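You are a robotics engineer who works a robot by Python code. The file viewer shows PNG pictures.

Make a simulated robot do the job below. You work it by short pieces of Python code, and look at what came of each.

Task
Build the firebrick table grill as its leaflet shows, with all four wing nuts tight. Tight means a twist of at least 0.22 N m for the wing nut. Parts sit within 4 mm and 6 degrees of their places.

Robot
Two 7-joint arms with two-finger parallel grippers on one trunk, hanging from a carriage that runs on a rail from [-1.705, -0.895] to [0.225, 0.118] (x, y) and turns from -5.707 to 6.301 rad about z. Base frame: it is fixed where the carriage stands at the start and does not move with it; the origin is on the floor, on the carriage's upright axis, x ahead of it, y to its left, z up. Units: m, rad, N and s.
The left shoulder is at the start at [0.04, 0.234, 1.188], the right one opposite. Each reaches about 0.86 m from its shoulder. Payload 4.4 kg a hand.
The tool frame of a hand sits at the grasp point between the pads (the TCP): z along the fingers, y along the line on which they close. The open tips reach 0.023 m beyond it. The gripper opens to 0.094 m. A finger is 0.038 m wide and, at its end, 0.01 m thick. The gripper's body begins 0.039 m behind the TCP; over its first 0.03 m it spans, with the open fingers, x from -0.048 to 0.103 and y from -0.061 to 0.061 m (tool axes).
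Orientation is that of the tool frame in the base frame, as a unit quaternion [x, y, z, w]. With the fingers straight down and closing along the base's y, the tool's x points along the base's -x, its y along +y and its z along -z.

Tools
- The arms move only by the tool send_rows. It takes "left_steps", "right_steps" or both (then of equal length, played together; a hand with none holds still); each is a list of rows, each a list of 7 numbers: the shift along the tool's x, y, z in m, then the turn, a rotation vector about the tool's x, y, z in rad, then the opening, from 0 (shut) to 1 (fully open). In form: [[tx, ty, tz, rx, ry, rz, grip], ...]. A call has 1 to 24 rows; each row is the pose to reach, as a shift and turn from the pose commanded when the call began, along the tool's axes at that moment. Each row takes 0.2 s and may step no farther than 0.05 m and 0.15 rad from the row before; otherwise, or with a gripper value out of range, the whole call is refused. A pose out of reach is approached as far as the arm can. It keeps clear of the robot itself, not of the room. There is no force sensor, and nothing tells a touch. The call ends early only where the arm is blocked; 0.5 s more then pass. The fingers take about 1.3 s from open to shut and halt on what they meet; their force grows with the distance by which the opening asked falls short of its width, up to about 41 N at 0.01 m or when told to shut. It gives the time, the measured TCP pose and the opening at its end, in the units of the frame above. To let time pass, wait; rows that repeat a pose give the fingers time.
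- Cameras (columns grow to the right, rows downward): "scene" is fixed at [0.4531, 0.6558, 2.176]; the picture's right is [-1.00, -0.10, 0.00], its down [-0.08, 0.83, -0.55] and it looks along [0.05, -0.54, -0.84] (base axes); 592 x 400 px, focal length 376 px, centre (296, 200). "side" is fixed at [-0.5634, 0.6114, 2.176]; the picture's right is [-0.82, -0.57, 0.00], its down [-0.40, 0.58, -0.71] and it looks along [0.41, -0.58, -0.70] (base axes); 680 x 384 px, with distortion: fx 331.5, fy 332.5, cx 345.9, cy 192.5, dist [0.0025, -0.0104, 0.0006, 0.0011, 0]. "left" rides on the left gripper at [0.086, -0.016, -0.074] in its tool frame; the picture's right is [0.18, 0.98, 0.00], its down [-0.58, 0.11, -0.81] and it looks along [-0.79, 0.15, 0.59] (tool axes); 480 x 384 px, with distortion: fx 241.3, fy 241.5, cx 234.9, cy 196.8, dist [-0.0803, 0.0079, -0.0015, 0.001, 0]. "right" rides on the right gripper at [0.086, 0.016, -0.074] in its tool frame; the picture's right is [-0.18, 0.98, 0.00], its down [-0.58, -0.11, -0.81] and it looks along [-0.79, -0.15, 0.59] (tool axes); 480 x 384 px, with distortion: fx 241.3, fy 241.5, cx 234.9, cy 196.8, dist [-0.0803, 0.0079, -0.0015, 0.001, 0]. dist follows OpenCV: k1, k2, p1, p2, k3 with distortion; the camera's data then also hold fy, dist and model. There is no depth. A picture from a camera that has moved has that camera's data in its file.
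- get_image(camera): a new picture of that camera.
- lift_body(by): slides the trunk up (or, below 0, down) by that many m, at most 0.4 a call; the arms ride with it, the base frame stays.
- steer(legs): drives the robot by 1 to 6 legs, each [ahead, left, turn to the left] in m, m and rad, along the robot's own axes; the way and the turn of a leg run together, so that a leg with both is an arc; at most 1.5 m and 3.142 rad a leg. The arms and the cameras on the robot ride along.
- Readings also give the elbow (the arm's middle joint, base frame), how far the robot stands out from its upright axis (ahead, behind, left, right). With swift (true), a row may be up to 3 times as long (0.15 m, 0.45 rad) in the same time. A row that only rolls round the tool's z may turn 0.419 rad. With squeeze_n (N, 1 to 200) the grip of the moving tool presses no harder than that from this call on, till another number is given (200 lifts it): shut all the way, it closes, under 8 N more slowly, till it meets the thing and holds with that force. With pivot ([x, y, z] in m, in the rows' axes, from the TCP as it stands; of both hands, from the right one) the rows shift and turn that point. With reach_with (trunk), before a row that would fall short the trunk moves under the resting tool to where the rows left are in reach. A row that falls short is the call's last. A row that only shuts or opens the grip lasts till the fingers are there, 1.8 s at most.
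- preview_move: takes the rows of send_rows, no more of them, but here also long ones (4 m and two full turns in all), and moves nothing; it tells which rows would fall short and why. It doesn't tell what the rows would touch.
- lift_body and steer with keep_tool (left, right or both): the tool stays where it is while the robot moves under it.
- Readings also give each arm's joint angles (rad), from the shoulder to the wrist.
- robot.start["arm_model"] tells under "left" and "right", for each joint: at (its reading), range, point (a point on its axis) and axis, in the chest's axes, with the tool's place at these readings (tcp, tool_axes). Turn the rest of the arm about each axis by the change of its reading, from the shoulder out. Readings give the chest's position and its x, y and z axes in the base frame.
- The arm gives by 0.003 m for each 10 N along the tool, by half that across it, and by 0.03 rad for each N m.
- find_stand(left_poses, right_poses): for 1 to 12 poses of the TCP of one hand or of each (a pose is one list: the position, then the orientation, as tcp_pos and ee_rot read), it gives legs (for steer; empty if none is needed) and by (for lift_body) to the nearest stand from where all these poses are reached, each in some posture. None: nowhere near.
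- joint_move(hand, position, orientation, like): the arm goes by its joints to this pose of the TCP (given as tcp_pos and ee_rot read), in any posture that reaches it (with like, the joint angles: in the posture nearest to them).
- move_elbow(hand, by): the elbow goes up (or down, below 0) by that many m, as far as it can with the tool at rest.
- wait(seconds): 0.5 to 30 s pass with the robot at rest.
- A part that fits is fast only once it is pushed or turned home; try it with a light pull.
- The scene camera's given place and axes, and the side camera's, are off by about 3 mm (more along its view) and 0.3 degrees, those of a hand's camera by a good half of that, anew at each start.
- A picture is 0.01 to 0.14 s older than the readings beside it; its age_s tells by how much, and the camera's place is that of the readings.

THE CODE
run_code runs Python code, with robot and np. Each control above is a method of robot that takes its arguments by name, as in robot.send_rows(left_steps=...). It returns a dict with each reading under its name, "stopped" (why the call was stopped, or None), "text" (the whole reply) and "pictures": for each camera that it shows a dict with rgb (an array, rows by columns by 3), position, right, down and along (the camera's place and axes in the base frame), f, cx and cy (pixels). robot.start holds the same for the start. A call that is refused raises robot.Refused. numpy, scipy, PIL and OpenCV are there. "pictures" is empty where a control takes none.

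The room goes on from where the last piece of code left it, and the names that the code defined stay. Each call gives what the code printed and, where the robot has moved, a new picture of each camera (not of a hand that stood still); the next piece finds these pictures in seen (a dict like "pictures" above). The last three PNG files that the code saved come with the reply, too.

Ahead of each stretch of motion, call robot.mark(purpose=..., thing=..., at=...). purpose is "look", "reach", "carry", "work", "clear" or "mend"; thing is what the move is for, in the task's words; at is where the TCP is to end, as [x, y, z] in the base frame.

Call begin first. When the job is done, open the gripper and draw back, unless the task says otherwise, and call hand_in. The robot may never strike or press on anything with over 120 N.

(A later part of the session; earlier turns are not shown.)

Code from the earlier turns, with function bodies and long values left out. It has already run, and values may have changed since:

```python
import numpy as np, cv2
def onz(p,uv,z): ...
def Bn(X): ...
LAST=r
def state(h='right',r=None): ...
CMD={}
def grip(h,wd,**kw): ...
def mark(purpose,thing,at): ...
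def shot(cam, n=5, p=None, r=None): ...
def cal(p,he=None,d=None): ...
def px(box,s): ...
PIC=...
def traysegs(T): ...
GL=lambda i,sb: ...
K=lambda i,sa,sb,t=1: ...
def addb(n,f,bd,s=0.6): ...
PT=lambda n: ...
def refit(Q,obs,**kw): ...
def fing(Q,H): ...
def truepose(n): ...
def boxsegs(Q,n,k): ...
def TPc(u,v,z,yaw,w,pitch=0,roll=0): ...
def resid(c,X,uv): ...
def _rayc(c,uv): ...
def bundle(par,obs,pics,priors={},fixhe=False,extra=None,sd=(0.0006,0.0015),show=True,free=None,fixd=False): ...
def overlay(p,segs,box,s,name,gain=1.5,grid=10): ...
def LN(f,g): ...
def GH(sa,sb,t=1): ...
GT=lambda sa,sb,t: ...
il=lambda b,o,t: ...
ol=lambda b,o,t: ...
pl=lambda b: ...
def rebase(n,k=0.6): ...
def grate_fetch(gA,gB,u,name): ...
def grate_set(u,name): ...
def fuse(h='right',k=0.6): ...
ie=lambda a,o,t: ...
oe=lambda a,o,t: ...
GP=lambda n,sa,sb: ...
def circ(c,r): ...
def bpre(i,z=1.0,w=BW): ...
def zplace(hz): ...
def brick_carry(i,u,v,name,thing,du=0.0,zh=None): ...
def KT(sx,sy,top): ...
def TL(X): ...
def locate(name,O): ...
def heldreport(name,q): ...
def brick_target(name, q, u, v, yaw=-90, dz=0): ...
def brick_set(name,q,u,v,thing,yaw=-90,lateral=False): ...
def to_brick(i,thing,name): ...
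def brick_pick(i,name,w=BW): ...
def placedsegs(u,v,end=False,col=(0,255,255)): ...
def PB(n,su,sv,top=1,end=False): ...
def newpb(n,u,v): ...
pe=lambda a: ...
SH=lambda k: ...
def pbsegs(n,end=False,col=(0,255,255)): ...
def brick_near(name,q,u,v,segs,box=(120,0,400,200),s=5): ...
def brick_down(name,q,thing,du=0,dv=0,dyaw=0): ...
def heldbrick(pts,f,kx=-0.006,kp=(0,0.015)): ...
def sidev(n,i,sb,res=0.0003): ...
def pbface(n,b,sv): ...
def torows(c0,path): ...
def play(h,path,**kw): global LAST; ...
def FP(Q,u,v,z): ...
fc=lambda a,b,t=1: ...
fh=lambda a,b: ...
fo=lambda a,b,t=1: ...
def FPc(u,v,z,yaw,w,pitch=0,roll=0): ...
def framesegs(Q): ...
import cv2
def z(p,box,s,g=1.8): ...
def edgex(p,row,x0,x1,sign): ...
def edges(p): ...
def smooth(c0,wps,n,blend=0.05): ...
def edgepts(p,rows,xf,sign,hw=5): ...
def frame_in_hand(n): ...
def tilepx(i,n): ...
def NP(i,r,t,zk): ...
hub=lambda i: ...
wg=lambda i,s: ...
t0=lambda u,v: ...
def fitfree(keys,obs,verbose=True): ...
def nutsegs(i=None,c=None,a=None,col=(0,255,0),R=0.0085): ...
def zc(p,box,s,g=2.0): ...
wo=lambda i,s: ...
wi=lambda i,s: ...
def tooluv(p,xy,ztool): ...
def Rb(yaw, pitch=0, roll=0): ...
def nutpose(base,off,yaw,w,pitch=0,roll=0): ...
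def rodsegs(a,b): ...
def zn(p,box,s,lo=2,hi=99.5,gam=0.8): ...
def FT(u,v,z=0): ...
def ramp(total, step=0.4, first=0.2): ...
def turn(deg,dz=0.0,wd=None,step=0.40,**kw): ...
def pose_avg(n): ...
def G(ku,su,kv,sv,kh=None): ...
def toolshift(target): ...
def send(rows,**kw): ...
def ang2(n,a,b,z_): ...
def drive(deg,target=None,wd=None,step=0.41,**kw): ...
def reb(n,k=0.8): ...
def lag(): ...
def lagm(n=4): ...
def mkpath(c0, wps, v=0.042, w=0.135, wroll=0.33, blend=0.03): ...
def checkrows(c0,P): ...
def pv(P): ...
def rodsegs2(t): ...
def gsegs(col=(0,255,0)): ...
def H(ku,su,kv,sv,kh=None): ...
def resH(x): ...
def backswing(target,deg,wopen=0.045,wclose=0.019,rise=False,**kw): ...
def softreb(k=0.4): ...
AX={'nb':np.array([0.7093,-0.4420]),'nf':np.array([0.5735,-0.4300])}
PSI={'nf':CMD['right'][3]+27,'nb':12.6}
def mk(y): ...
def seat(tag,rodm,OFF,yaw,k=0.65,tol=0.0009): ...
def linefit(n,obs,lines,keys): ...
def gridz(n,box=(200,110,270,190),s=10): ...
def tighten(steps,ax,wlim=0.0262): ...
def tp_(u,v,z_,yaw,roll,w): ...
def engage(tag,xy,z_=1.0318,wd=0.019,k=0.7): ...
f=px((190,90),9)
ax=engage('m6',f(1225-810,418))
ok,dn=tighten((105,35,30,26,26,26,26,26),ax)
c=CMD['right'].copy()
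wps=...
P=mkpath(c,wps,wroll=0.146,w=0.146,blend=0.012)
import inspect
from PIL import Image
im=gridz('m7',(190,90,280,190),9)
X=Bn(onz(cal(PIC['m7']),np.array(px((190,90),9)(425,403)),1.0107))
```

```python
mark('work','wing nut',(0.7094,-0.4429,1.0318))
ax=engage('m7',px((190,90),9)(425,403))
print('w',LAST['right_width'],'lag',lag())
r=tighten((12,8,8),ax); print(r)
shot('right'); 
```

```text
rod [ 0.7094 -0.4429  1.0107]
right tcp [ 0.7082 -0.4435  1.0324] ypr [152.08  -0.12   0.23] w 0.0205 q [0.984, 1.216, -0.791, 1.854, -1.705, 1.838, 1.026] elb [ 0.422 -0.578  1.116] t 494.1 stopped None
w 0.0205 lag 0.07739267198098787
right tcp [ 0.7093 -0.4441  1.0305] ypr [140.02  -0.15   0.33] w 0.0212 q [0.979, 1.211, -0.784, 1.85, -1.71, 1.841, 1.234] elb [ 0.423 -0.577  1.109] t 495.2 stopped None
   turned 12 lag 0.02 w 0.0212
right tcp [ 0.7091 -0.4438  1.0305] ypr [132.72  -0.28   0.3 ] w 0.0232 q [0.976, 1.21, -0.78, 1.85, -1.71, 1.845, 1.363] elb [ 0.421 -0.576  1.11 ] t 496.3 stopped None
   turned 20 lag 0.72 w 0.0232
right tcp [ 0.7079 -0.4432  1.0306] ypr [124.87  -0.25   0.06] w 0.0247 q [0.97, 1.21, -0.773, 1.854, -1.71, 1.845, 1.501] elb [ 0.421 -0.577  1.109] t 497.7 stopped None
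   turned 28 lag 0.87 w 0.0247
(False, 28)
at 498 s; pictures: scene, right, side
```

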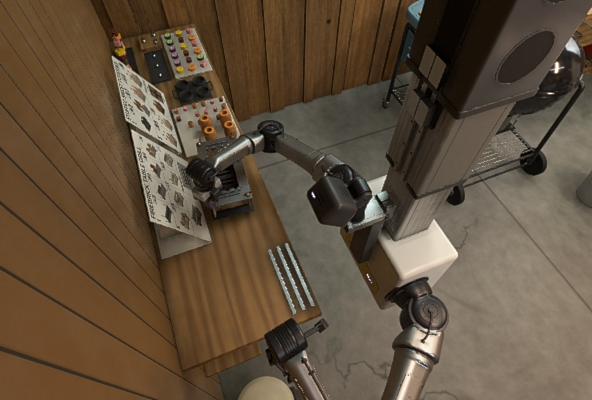

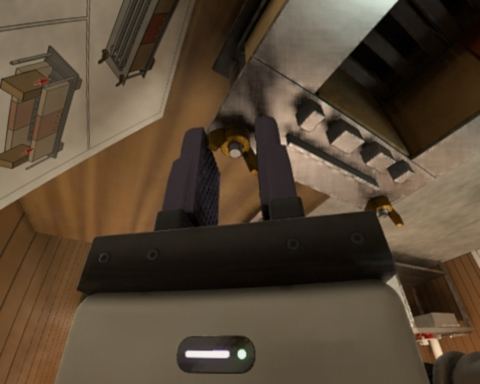

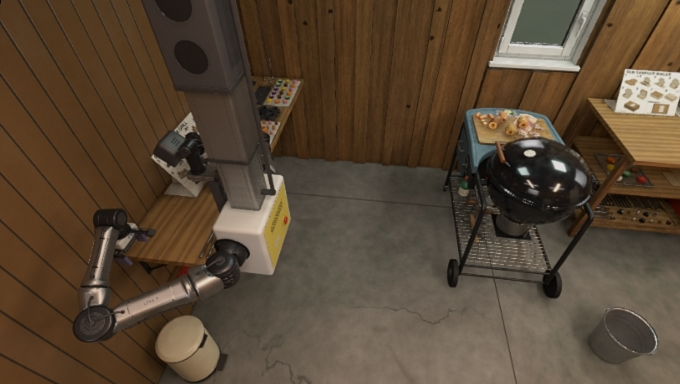

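```python
PIC['m7a']=seen['right']
im=gridz('m7a',(190,110,280,200),9); im2=gridz('m7',(190,100,280,190),9)
Image.fromarray(np.hstack([im,im2])).save('a.png')
print(ang2('m7',px((190,90),9)(283,285),px((190,90),9)(538,607),1.016))
```

```text
Traceback (most recent call last):
  File "code163", line 2, in <module>
    im=gridz('m7a',(190,110,280,200),9); im2=gridz('m7',(190,100,280,190),9)
  File "code142", line 7, in gridz
    im=zn(PIC[n],box,s).copy(); c_=cal(PIC[n]); X=c_['Pc']+c_['Rc']@np.array([0,0,Bn(c_['Pc'])[2]-1.0107]); uv=proj(c_,X)
                                   ~~~^^^^^^^^
KeyError: 'cam'
at 498 s; pictures: none, as the robot has not moved
```

```python
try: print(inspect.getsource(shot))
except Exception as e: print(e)
PIC['m7a']=shot('right')
im=gridz('m7a',(190,110,280,200),9); im2=gridz('m7',(190,100,280,190),9)
Image.fromarray(np.hstack([im,im2])).save('a.png')
print(ang2('m7',px((190,90),9)(283,285),px((190,90),9)(538,607),1.016))
```

```text
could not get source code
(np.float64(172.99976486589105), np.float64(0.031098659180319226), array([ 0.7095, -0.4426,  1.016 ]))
at 498 s; pictures: a.png
```

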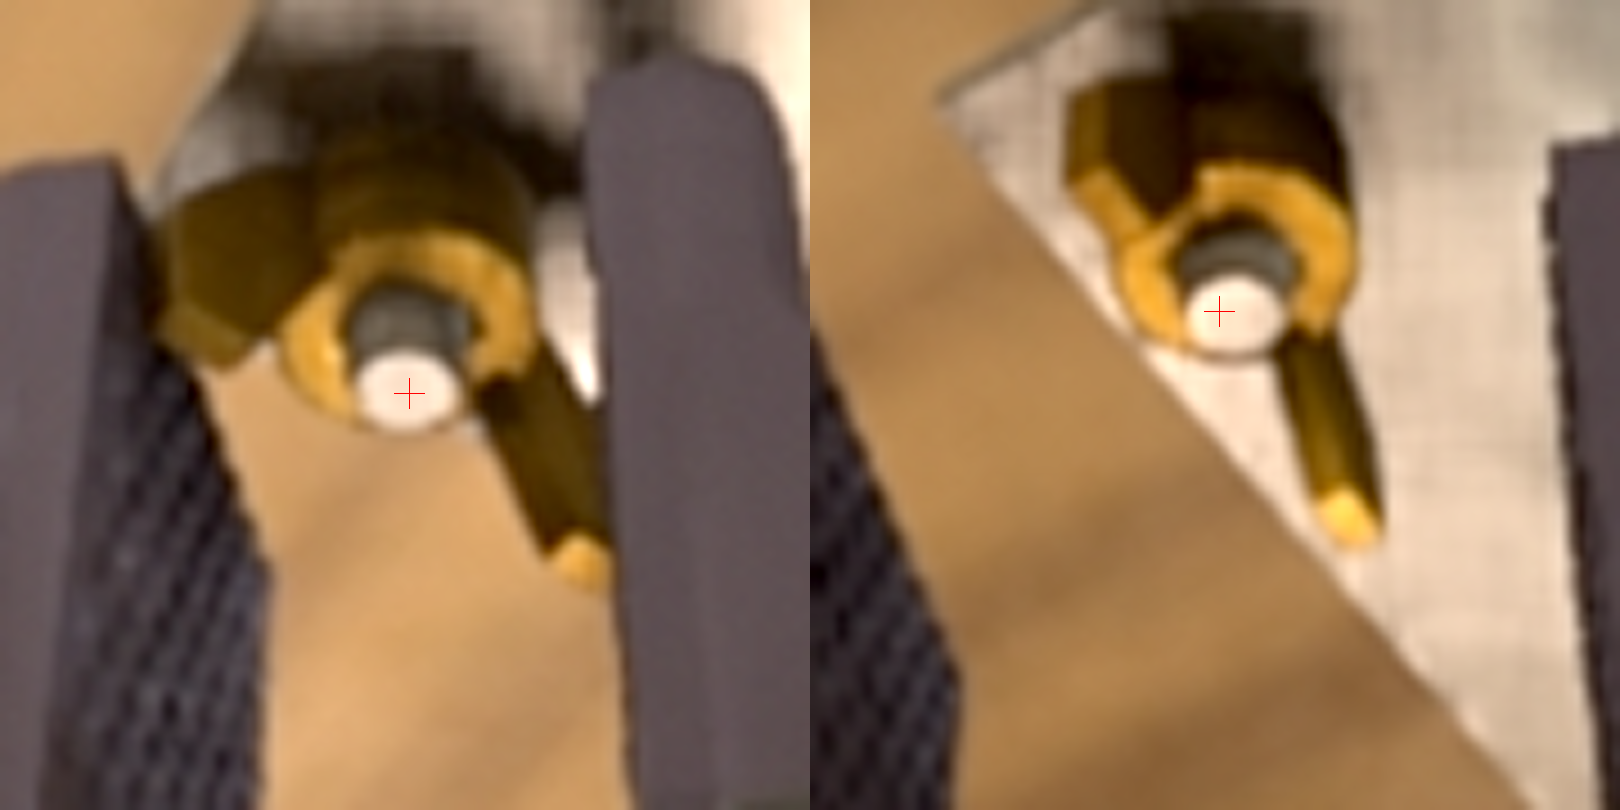

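```python
print(ang2('m7a',px((190,110),9)(205,337),px((190,110),9)(580,562),1.016))
print(truepose('m7a'))
```

```text
(np.float64(164.02567066467378), np.float64(0.028931629511352513), array([ 0.7088, -0.443 ,  1.016 ]))
[  0.7085  -0.4431   1.0309 124.966   -0.2461   0.095 ]
at 498 s; pictures: none, as the robot has not moved
```

```python
PSI['nb']=-16
def hop(key,yaw,tag,zt_=1.062,thing='wing nut'):
    c=CMD['right']; a=AX[key]
    mark('clear',thing,(c[0],c[1],zt_))
    send([[0,0,0,0,0,0,0.042/0.094]]); c[6]=0.042
    mark('reach',thing,(a[0],a[1],1.047))
    P=mkpath(c.copy(),[[c[0],c[1],zt_,c[3],0,0,0.042],[a[0],a[1],zt_+0.004,yaw,0,0,0.042],[a[0],a[1],1.047,yaw,0,0,0.042]],wroll=0.146,w=0.146,blend=0.015)
    print(len(P)); play('right',P)
    PIC[tag]=shot('right'); print(truepose(tag))
    Image.fromarray(gridz(tag,(190,90,280,190),9)).save('a.png')
c=CMD['right']; a=AX['ff']
P=mkpath(c.copy(),[[c[0],c[1],1.062,c[3],0,0,0.042],[a[0],a[1],1.066,-131,0,0,0.042],[a[0],a[1],1.047,-131,0,0,0.042]],wroll=0.146,w=0.146,blend=0.015)
print(np.round(P,4)); print(pv(P))
```

```text
[[   0.7087   -0.4434    1.052  -235.8283    0.        0.        0.0345]
 [   0.6966   -0.4648    1.0623 -228.0486    0.        0.        0.042 ]
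 [   0.6839   -0.4873    1.0626 -219.8576    0.        0.        0.042 ]
 [   0.6711   -0.5098    1.0629 -211.6667    0.        0.        0.042 ]
 [   0.6583   -0.5322    1.0632 -203.4757    0.        0.        0.042 ]
 [   0.6456   -0.5547    1.0636 -195.2848    0.        0.        0.042 ]
 [   0.6328   -0.5772    1.0639 -187.0938    0.        0.        0.042 ]
 [   0.62     -0.5997    1.0642 -178.9029    0.        0.        0.042 ]
 [   0.6073   -0.6222    1.0645 -170.712     0.        0.        0.042 ]
 [   0.5945   -0.6447    1.0648 -162.521     0.        0.        0.042 ]
 [   0.5818   -0.6672    1.0651 -154.3301    0.        0.        0.042 ]
 [   0.569    -0.6896    1.0654 -146.1391    0.        0.        0.042 ]
 [   0.5562   -0.7121    1.0657 -137.9482    0.        0.        0.042 ]
 [   0.546    -0.7301    1.0612 -131.4063    0.        0.        0.042 ]
 [   0.5454   -0.7312    1.047  -131.        0.        0.        0.042 ]]
every row is in reach
at 498 s; pictures: scene, side
```

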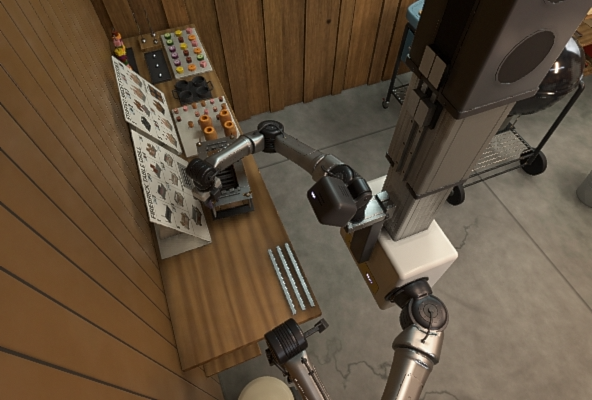

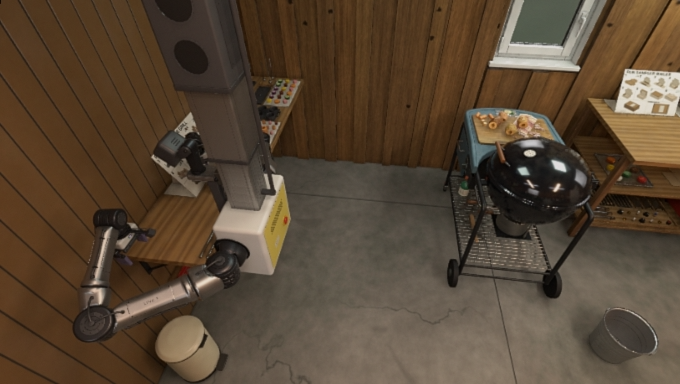

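```python
hop('ff',-131,'m8')
```

```text
right tcp [ 0.7102 -0.4431  1.0322] ypr [123.82  -0.28   0.17] w 0.0414 q [0.974, 1.206, -0.773, 1.85, -1.712, 1.848, 1.517] elb [ 0.425 -0.576  1.108] t 498.4 stopped None
15
[   0.546    -0.7296    1.0492 -130.8805   -0.0825    0.0603]
at 502 s; pictures: scene, right, side, a.png
```

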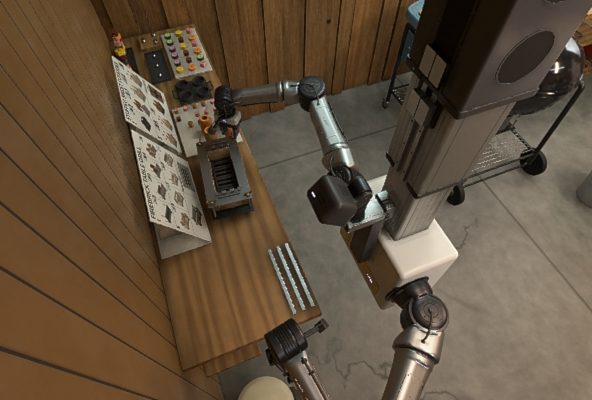

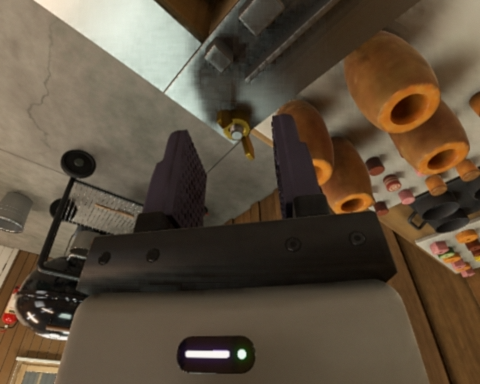

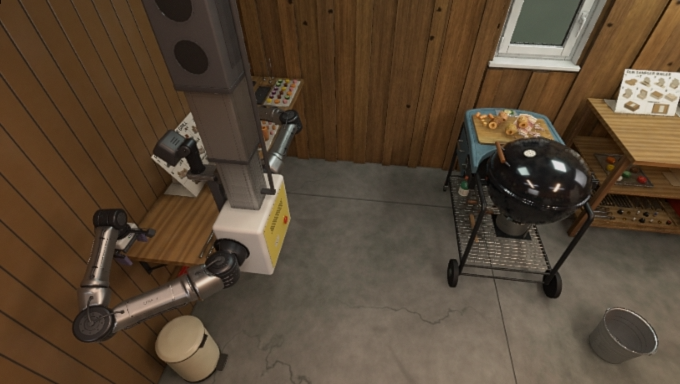

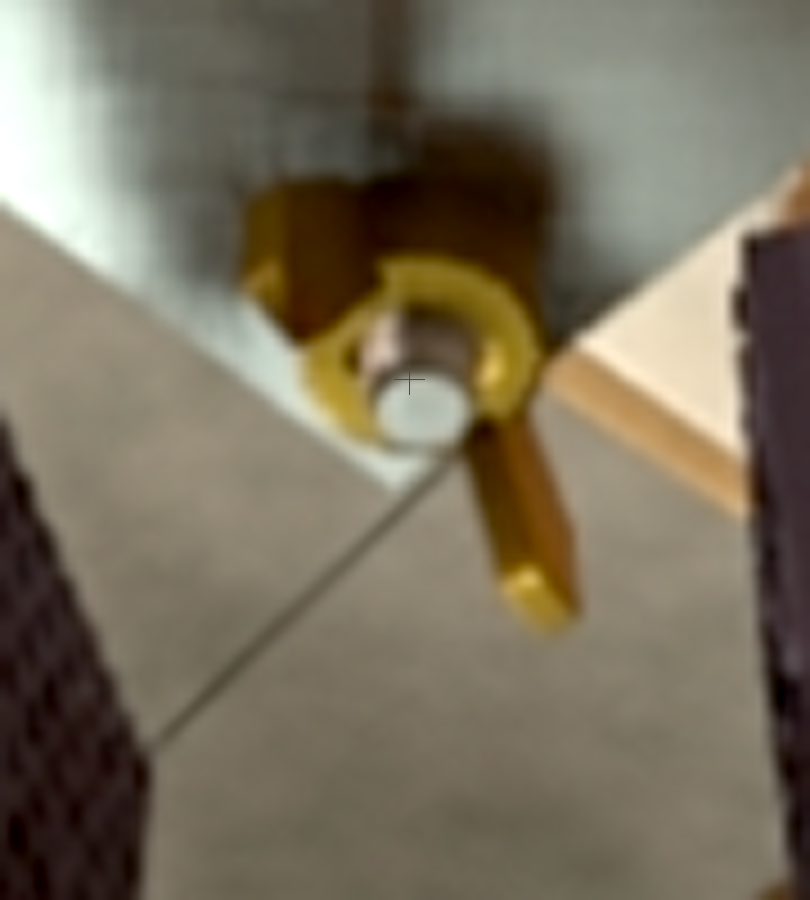

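```python
print(ang2('m8',px((190,90),9)(265,292),px((190,90),9)(540,598),1.016))
mark('work','wing nut',(0.5454,-0.7312,1.0318))
ax=engage('m8',px((190,90),9)(423,409))
print('w',LAST['right_width'],'lag',lag())
r=tighten((12,8),ax); print(r)
PIC['m8a']=shot('right'); Image.fromarray(gridz('m8a',(190,110,280,200),9)).save('a.png')
```

```text
(np.float64(-106.75358098424503), np.float64(0.031232369541278244), array([ 0.5447, -0.731 ,  1.016 ]))
rod [ 0.5447 -0.7319  1.0107]
right tcp [ 0.5455 -0.7327  1.0317] ypr [-130.93   -0.16   -0.02] w 0.0191 q [0.848, 1.813, -1.026, 1.471, -1.393, 1.426, -1.168] elb [ 0.245 -0.605  1.235] t 504.3 stopped None
w 0.0191 lag 0.07123405775811875
right tcp [ 0.5455 -0.7323  1.0318] ypr [-142.35   -0.19    0.12] w 0.0224 q [0.897, 1.806, -1.063, 1.473, -1.408, 1.436, -0.967] elb [ 0.246 -0.606  1.231] t 505.5 stopped None
   turned 12 lag 0.65 w 0.0224
right tcp [ 0.5443 -0.7326  1.0322] ypr [-150.05   -0.1     0.06] w 0.0248 q [0.888, 1.81, -1.059, 1.475, -1.405, 1.429, -0.831] elb [ 0.248 -0.601  1.236] t 506.6 stopped None
   turned 20 lag 0.95 w 0.0248
(False, 20)
at 507 s; pictures: scene, right, side, a.png
```

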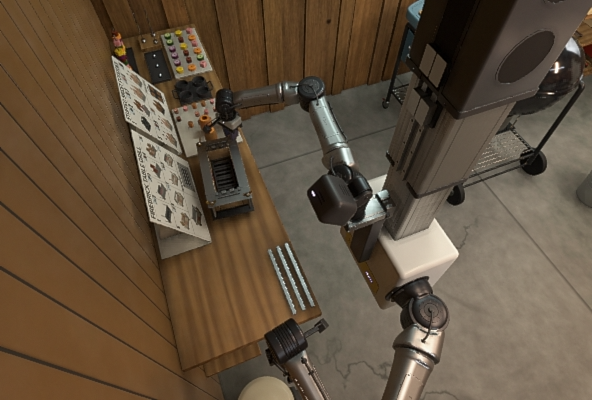

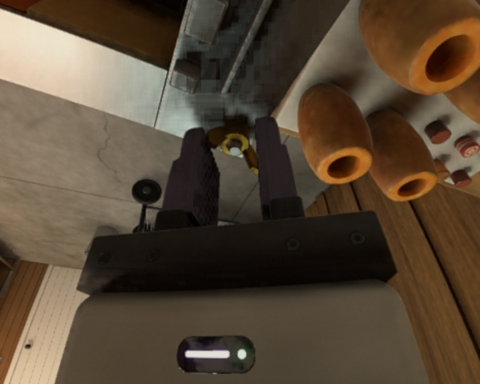

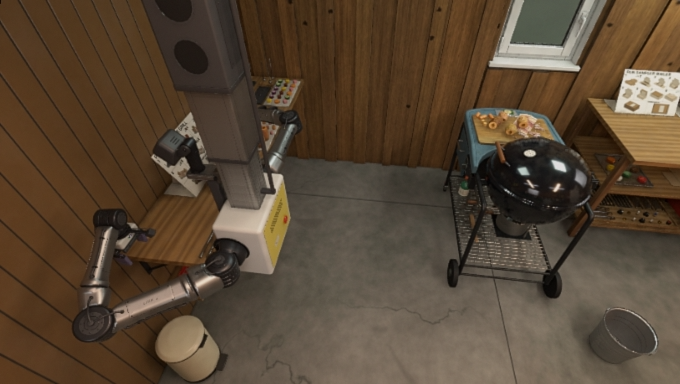

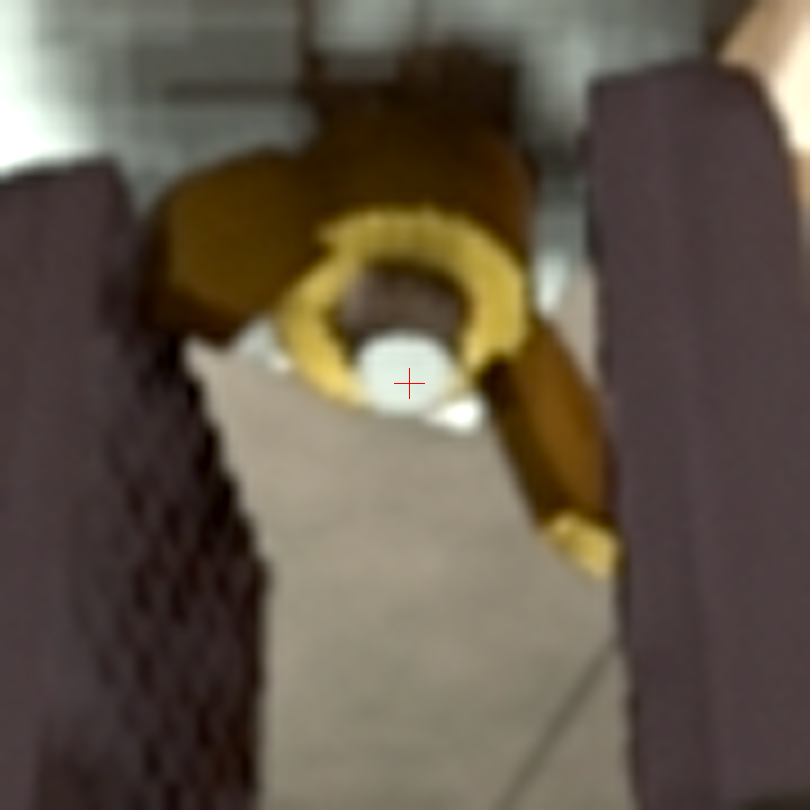

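```python
print(ang2('m8a',px((190,110),9)(190,315),px((190,110),9)(585,545),1.016))
```

```text
(np.float64(-109.9925408687491), np.float64(0.029995756128450877), array([ 0.5442, -0.7311,  1.016 ]))
at 507 s; pictures: none, as the robot has not moved
```

```python
PSI['ff']=-110
c=CMD['right']; a=AX['fb']
P=mkpath(c.copy(),[[c[0],c[1],1.062,c[3],0,0,0.042],[a[0],a[1],1.066,-149,0,0,0.042],[a[0],a[1],1.047,-149,0,0,0.042]],wroll=0.146,w=0.146,blend=0.015)
print(np.round(P,4)); 
hop('fb',-149,'m9')
```

```text
[[   0.5449   -0.7321    1.0508 -150.9955    0.        0.        0.0334]
 [   0.5765   -0.7348    1.0629 -150.5307    0.        0.        0.042 ]
 [   0.6141   -0.738     1.064  -149.9779    0.        0.        0.042 ]
 [   0.6518   -0.7412    1.0651 -149.4251    0.        0.        0.042 ]
 [   0.68     -0.7436    1.0601 -149.0107    0.        0.        0.042 ]
 [   0.6807   -0.7437    1.047  -149.        0.        0.        0.042 ]]
right tcp [ 0.5443 -0.7326  1.0322] ypr [-150.98   -0.05    0.16] w 0.0419 q [0.888, 1.81, -1.058, 1.475, -1.403, 1.429, -0.813] elb [ 0.248 -0.601  1.236] t 507.7 stopped None
6
[   0.6809   -0.7431    1.0452 -148.898     0.0018   -0.0323]
at 509 s; pictures: scene, right, side, a.png
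```

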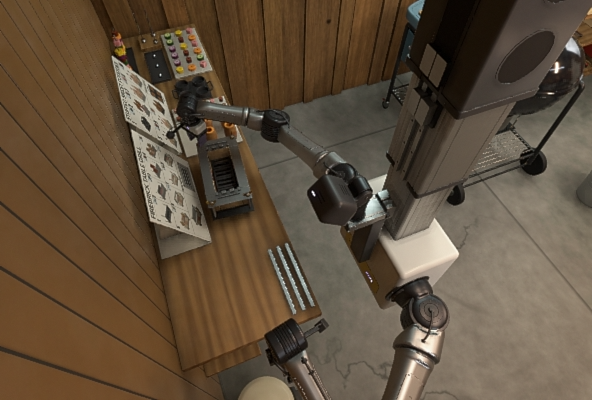

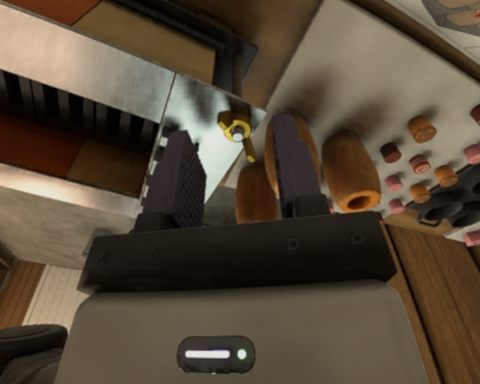

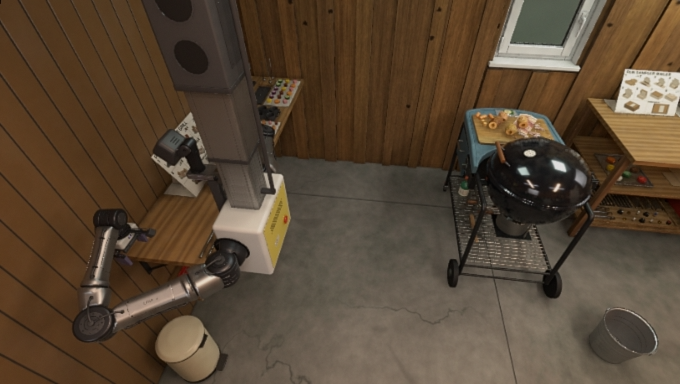

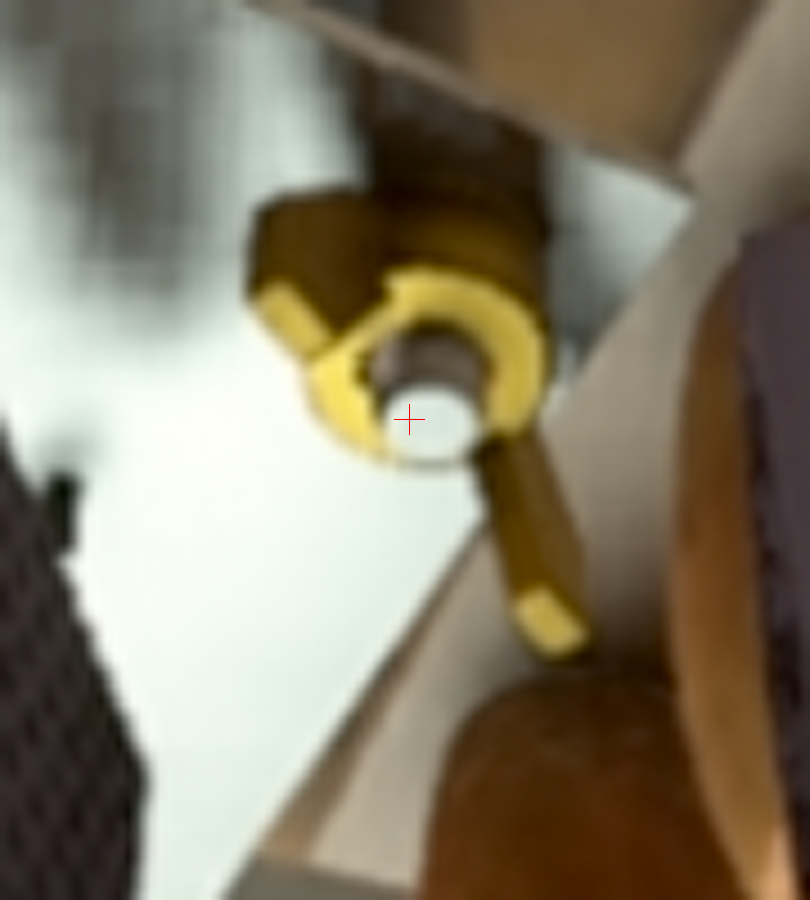

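```python
print(ang2('m9',px((190,90),9)(280,308),px((190,90),9)(550,622),1.016))
mark('work','wing nut',(0.6807,-0.7437,1.0318))
ax=engage('m9',px((190,90),9)(432,422))
print('w',LAST['right_width'],'lag',lag())
r=tighten((14,),ax); print(r)
PIC['m9a']=shot('right'); Image.fromarray(gridz('m9a',(190,110,280,200),9)).save('a.png')
```

```text
(np.float64(-126.02437189260799), np.float64(0.031007906186554024), array([ 0.681 , -0.7441,  1.016 ]))
rod [ 0.6811 -0.7446  1.0107]
right tcp [ 0.6818 -0.7449  1.0316] ypr [-148.87   -0.      0.  ] w 0.0208 q [1.035, 1.307, -0.735, 0.991, -1.861, 1.756, -0.944] elb [ 0.398 -0.592  1.144] t 511.9 stopped None
w 0.0208 lag 0.1279848709651219
right tcp [ 0.6804 -0.7439  1.0318] ypr [-162.41   -0.06    0.15] w 0.0231 q [1.026, 1.307, -0.723, 0.995, -1.862, 1.758, -0.709] elb [ 0.398 -0.592  1.144] t 512.9 stopped None
   turned 14 lag 0.59 w 0.0231
(False, 14)
at 513 s; pictures: scene, right, side, a.png
```

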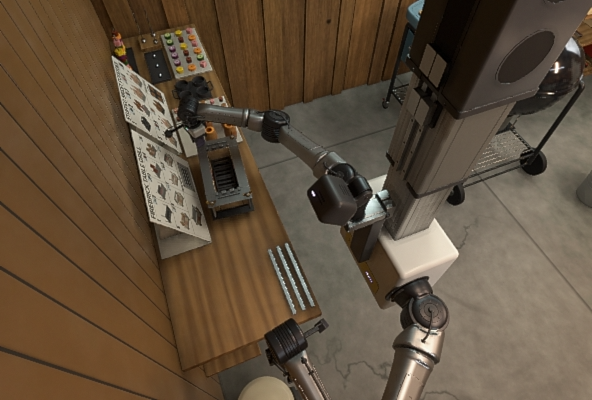

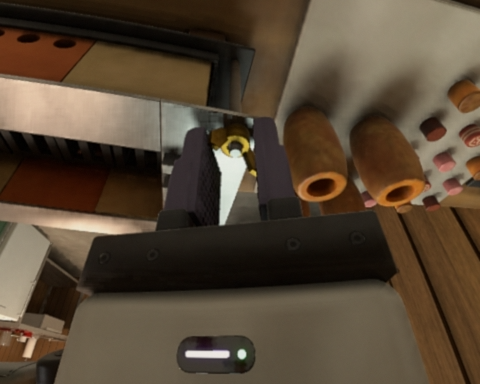

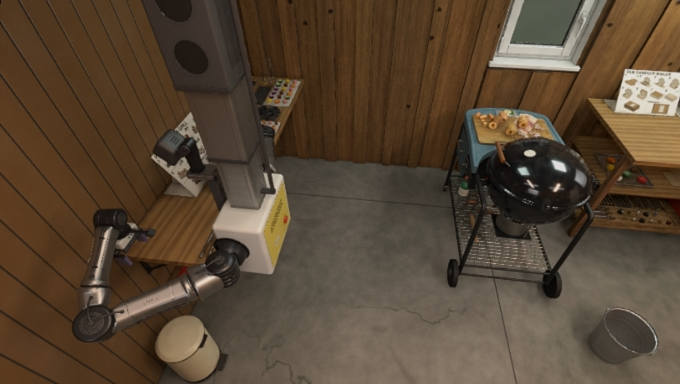

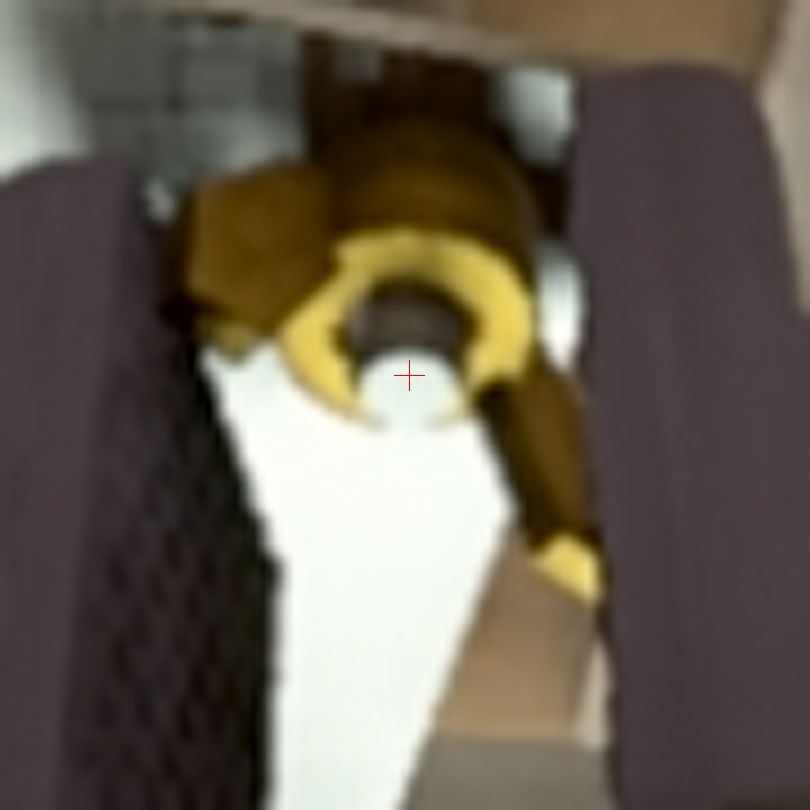

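```python
print(ang2('m9a',px((190,110),9)(212,325),px((190,110),9)(572,568),1.016))
```

```text
(np.float64(-126.78482260007284), np.float64(0.02981952199586176), array([ 0.6789, -0.7436,  1.016 ]))
at 513 s; pictures: none, as the robot has not moved
```

```python
r=tighten((6,),ax); print(r)
PIC['m9b']=shot('right'); Image.fromarray(gridz('m9b',(190,110,280,200),9)).save('a.png')
```

```text
right tcp [ 0.6806 -0.7439  1.0319] ypr [-168.07   -0.07    0.15] w 0.0255 q [1.025, 1.307, -0.719, 0.995, -1.866, 1.759, -0.609] elb [ 0.398 -0.592  1.144] t 514.3 stopped None
   turned 6 lag 0.93 w 0.0255
(False, 6)
at 514 s; pictures: scene, right, side, a.png
```

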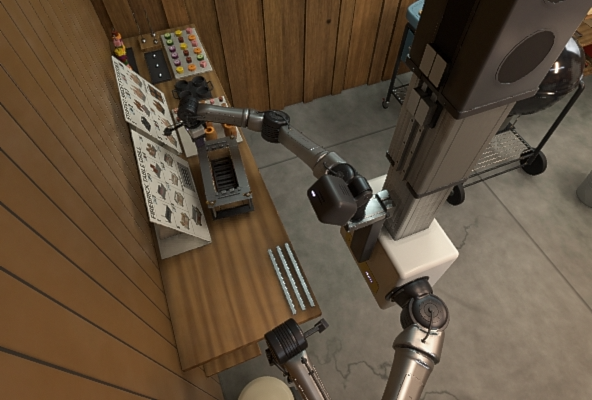

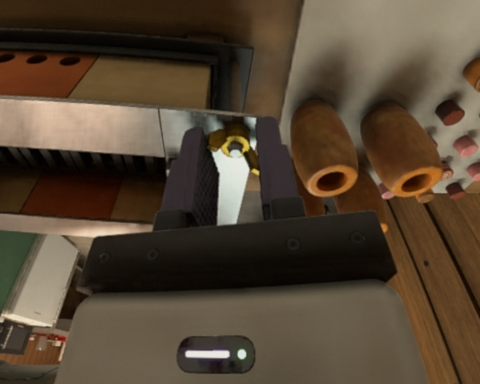

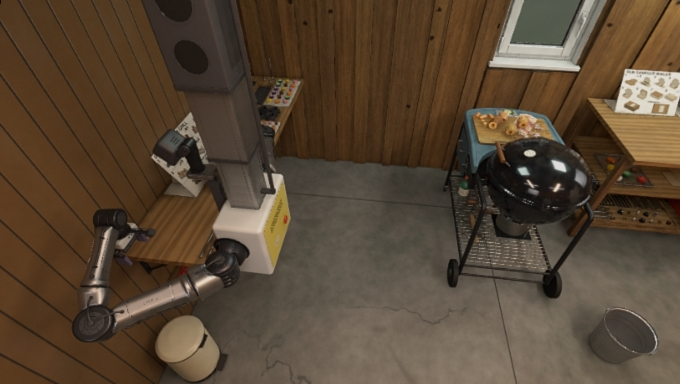

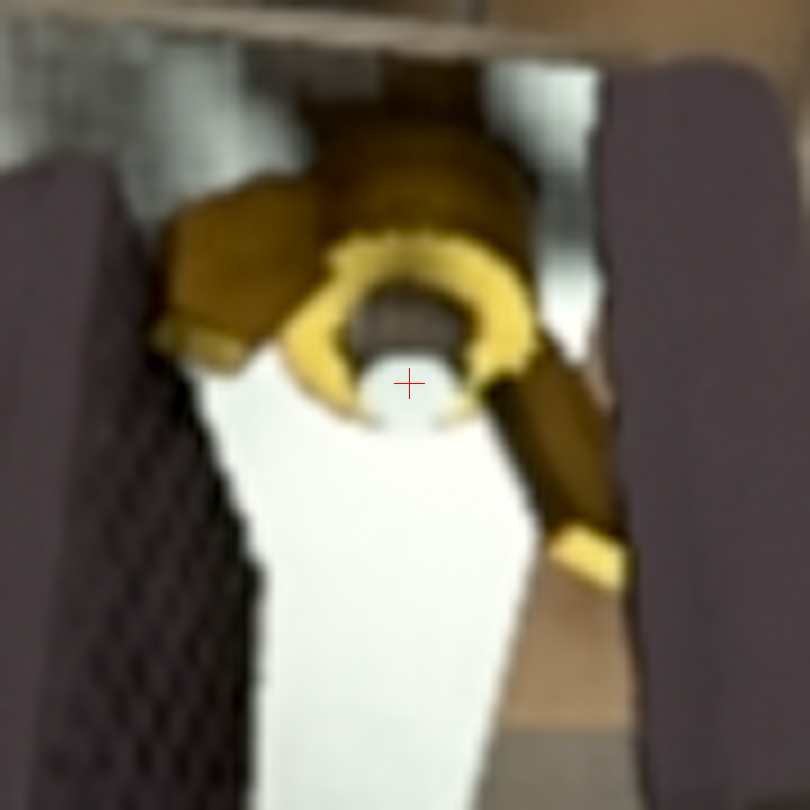

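```python
print(ang2('m9b',px((190,110),9)(198,345),px((190,110),9)(590,556),1.016))
PSI['fb']=53
c=CMD['right']; a=AX['nf']
P=mkpath(c.copy(),[[c[0],c[1],1.062,c[3],0,0,0.042],[a[0],a[1],1.066,-196,0,0,0.042],[a[0],a[1],1.047,-196,0,0,0.042]],wroll=0.146,w=0.146,blend=0.015)
print(np.round(P,4)); print(pv(P))
```

```text
(np.float64(-126.12573194649028), np.float64(0.029375057343501303), array([ 0.6797, -0.7441,  1.016 ]))
[[   0.6809   -0.7441    1.051  -169.028     0.        0.        0.0336]
 [   0.6704   -0.7131    1.0624 -171.6902    0.        0.        0.042 ]
 [   0.6581   -0.6768    1.0629 -174.8178    0.        0.        0.042 ]
 [   0.6459   -0.6404    1.0633 -177.9454    0.        0.        0.042 ]
 [   0.6336   -0.6041    1.0638 -181.073     0.        0.        0.042 ]
 [   0.6213   -0.5677    1.0643 -184.2006    0.        0.        0.042 ]
 [   0.609    -0.5314    1.0647 -187.3282    0.        0.        0.042 ]
 [   0.5967   -0.495     1.0652 -190.4558    0.        0.        0.042 ]
 [   0.5844   -0.4587    1.0656 -193.5834    0.        0.        0.042 ]
 [   0.5751   -0.4313    1.0603 -195.9336    0.        0.        0.042 ]
 [   0.5749   -0.4306    1.047  -196.        0.        0.        0.042 ]]
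every row is in reach
at 514 s; pictures: scene, side
```

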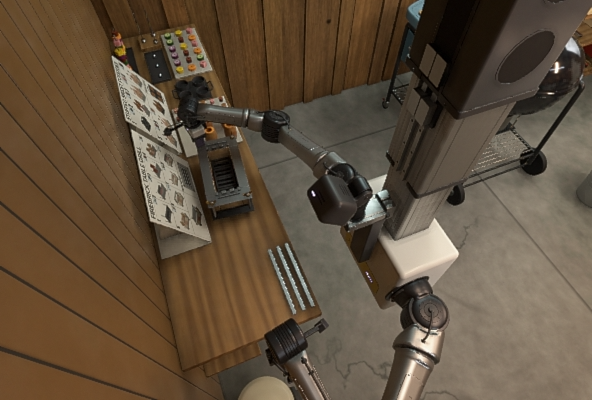

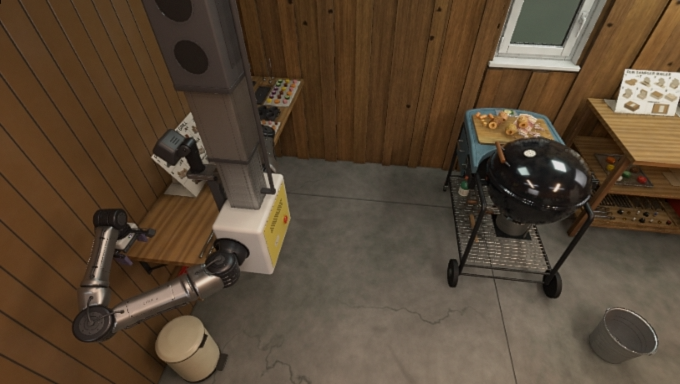

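```python
hop('nf',-196,'m10')
```

```text
right tcp [ 0.6808 -0.7444  1.0335] ypr [-169.16   -0.07    0.15] w 0.0417 q [1.026, 1.307, -0.719, 0.995, -1.868, 1.761, -0.593] elb [ 0.398 -0.592  1.144] t 515.8 stopped None
11
[  0.5738  -0.4301   1.0475 164.1872  -0.0733   0.37  ]
at 518 s; pictures: scene, right, side, a.png
```

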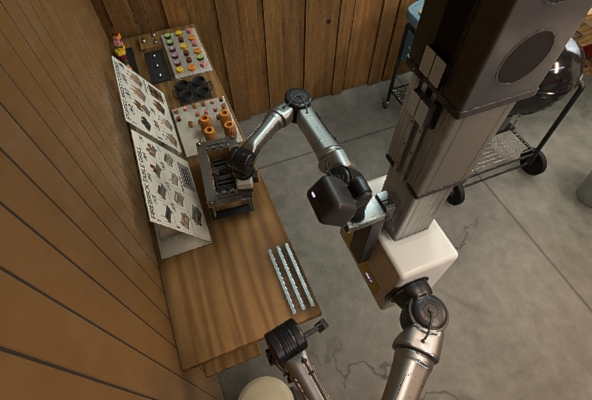

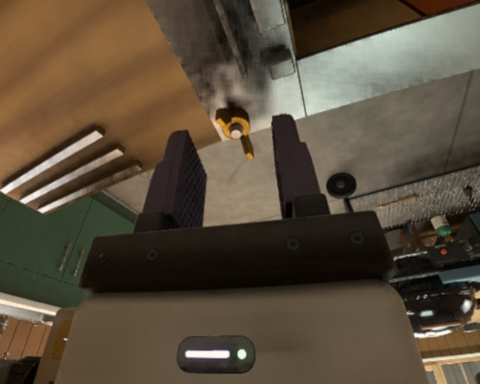

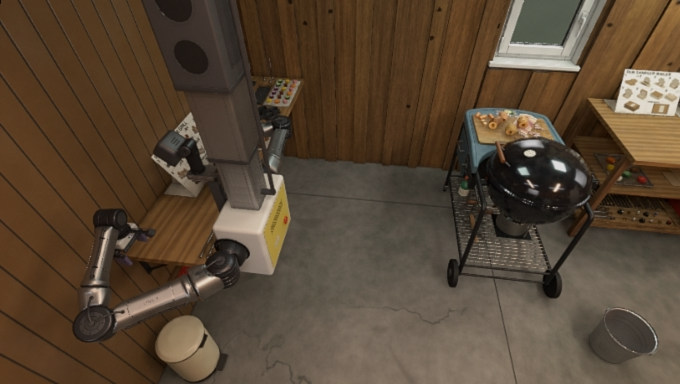

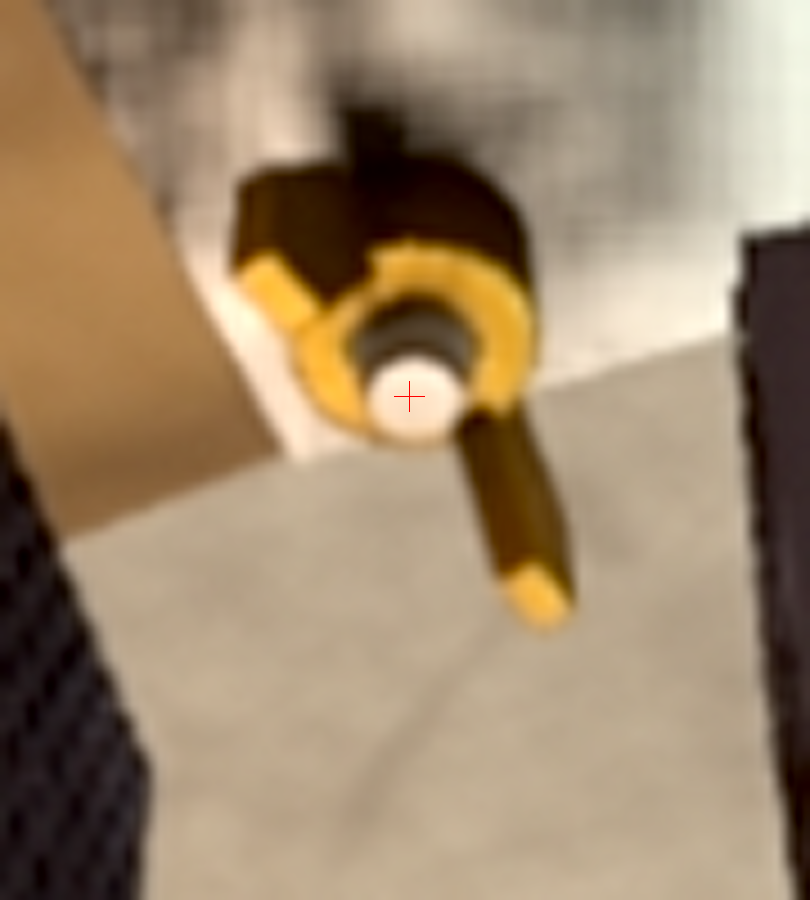

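```python
print(ang2('m10',px((190,90),9)(266,280),px((190,90),9)(538,597),1.016))
mark('work','wing nut',(0.5749,-0.4306,1.0318))
ax=engage('m10',px((190,90),9)(414,396))
print('w',LAST['right_width'],'lag',lag())
r=tighten((16,),ax); print(r)
PIC['m10a']=shot('right'); Image.fromarray(gridz('m10a',(190,110,280,200),9)).save('a.png')
```

```text
(np.float64(-172.91169814060547), np.float64(0.03127947919766274), array([ 0.5737, -0.4305,  1.016 ]))
rod [ 0.5736 -0.4307  1.0107]
right tcp [ 0.5728 -0.4302  1.0308] ypr [164.13   0.02   0.23] w 0.0192 q [0.77, 1.628, -0.747, 2.29, -1.527, 1.564, 0.955] elb [ 0.298 -0.608  1.197] t 521.2 stopped None
w 0.0192 lag 0.12643935417713692
right tcp [ 0.5737 -0.4301  1.0318] ypr [148.98   0.11   0.  ] w 0.0238 q [0.764, 1.63, -0.742, 2.285, -1.522, 1.562, 1.213] elb [ 0.298 -0.608  1.197] t 522.0 stopped None
   turned 16 lag 0.98 w 0.0238
(False, 16)
at 522 s; pictures: scene, right, side, a.png
```

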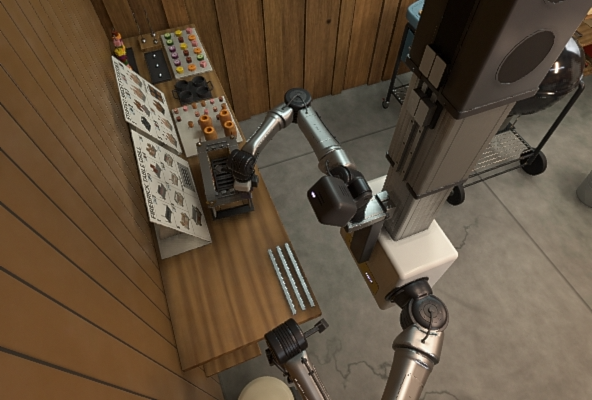

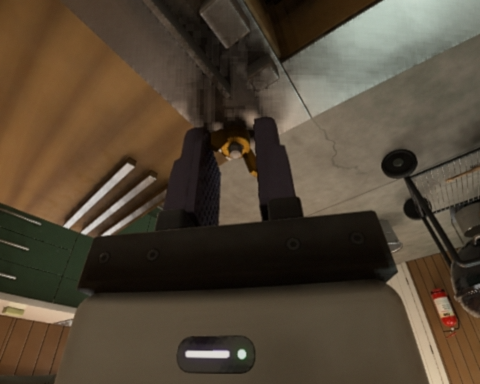

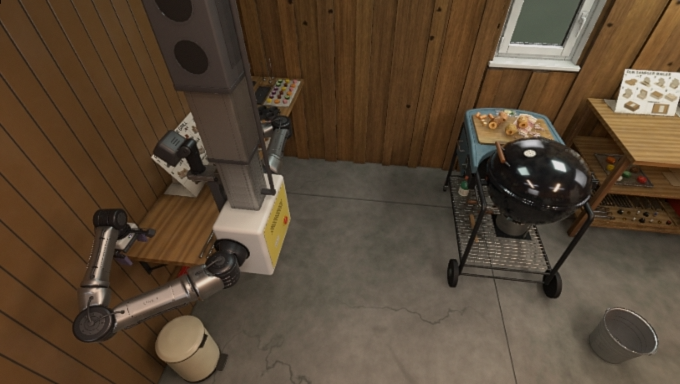

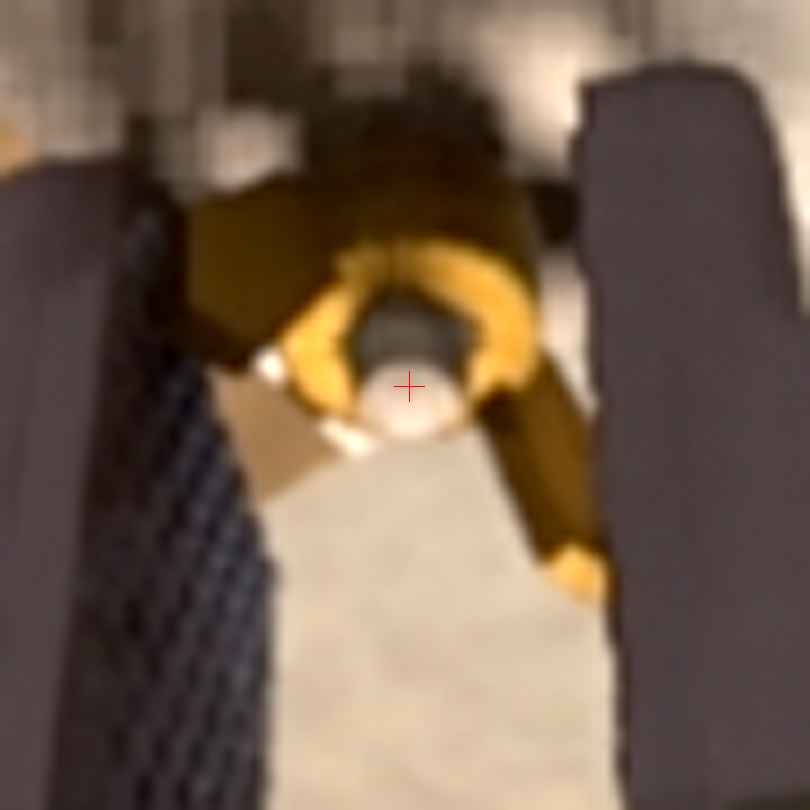

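```python
print(ang2('m10a',px((190,110),9)(208,345),px((190,110),9)(578,574),1.016))
print([k for k in PIC.keys()])
names=['m1','m1a','m1e','m1g','m3d','n2','n2g','n1','n1a','m6g','m10','m10a']
for n in names:
    if n in PIC: print(n,PIC[n]['cam'], np.round(truepose(n),3) if PIC[n]['cam']=='right' else '')
ims=[PIC[n]['rgb'] for n in names if n in PIC and PIC[n]['cam']=='right']
while len(ims)%4: ims.append(np.zeros_like(ims[0]))
Image.fromarray(np.vstack([np.hstack(ims[i:i+4]) for i in range(0,len(ims),4)])).save('a.png')
```

```text
(np.float64(-173.09222692816195), np.float64(0.029404246284513012), array([ 0.5732, -0.4298,  1.016 ]))
['r0', 'l0', 'r1', 'l1', 'r2', 'r3', 's', 's0', 'g4', 'g4h', 'p1', 'toolleft', 'toolright', 'p1d', 'p1o', 'p2h', 'p2', 'p2o', 'p3h', 'p3', 'p3d', 'p3o', 'p4h', 'p4', 'p4o', 's4', 'p4p', 'b5', 'k5h', 'k5', 'k5d', 'k5o', 'b7', 'k7h', 'k7', 'k7d', 'k7o', 'b6', 'k6h', 'k6', 'k6b', 'k6bd', 'k6bo', 'b4', 'k4h', 'k4', 'k4b', 'k4bd', 'k4bo', 'b3', 'k3h', 'k3', 'k3b', 'k3bd', 'k3bo', 'b2', 'k2h', 'k2', 'k2b', 'k2bd', 'k2bo', 'b1', 'k1h', 'k1', 'k1b', 'k1c', 'k1d', 'k1o', 'b8', 'k8h', 'k8', 'k8b', 'k8c', 'k8d', 'k8e', 'k8o', 'f0', 'f1', 'f2', 'f3', 'f4', 'f5', 'f6', 'f7', 'f8', 'f9', 'f10', 'n3', 'n3g', 'm3', 'm3a', 'm3b', 'm3c', 'm3d', 'm3e', 'm3f', 'm3g', 'm3h', 'm3i', 'm3j', 'm3k', 'm3l', 'm3m', 'm3n', 'm3o', 'm3p', 'm3q', 'm3r', 'm3s', 'n0', 'n0g', 'm0', 'm1', 'm1a', 'm1b', 'm1c', 'm1d', 'm1e', 'm1f', 'm1g', 'm1h', 'm3t', 'm3u', 'm3v', 'n2', 'n2g', 'm2', 'm2a', 'm2b', 'm2c', 'm2d', 'm2e0', 'm2e1', 'm2e2', 'm2f', 'm2g', 'm2h', 'n1', 'n1a', 'n1g', 'm4', 'm4a', 'm4b', 'm4c', 'm4d', 'm4e0', 'm4e1', 'm4f', 'm4g', 'm4h', 'm5', 'm5g', 'm5h', 'm6', 'm6g', 'm6h', 'm7', 'm7a', 'm8', 'm8a', 'm9', 'm9a', 'm9b', 'm10', 'm10a']
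m1 right [ 0.571 -0.431  1.046 14.223 -0.002 -0.271]
m1a right [ 0.575 -0.431  1.037 23.53   0.315 -0.166]
m1e right [ 0.574 -0.43   1.027 52.685 -0.015  0.014]
m1g right [ 0.573 -0.429  1.033 52.487 -0.097 -0.444]
m3d right [ 0.709 -0.444  1.027 58.801 -0.308 -0.004]
n2 right [ 0.596 -0.332  0.936 23.81  -0.212 -0.049]
n2g right [ 0.594 -0.331  0.908 23.814  0.102 -0.402]
n1 right [  0.554  -0.345   0.943 174.791  -0.23    3.367]
n1a right [  0.553  -0.363   0.908 174.647  -0.097   3.196]
m6g right [  0.575  -0.432   1.032 142.751   0.02    0.005]
m10 right [  0.574  -0.43    1.047 164.187  -0.073   0.37 ]
m10a right [  0.574  -0.431   1.032 149.012   0.09   -0.03 ]
at 522 s; pictures: a.png
```

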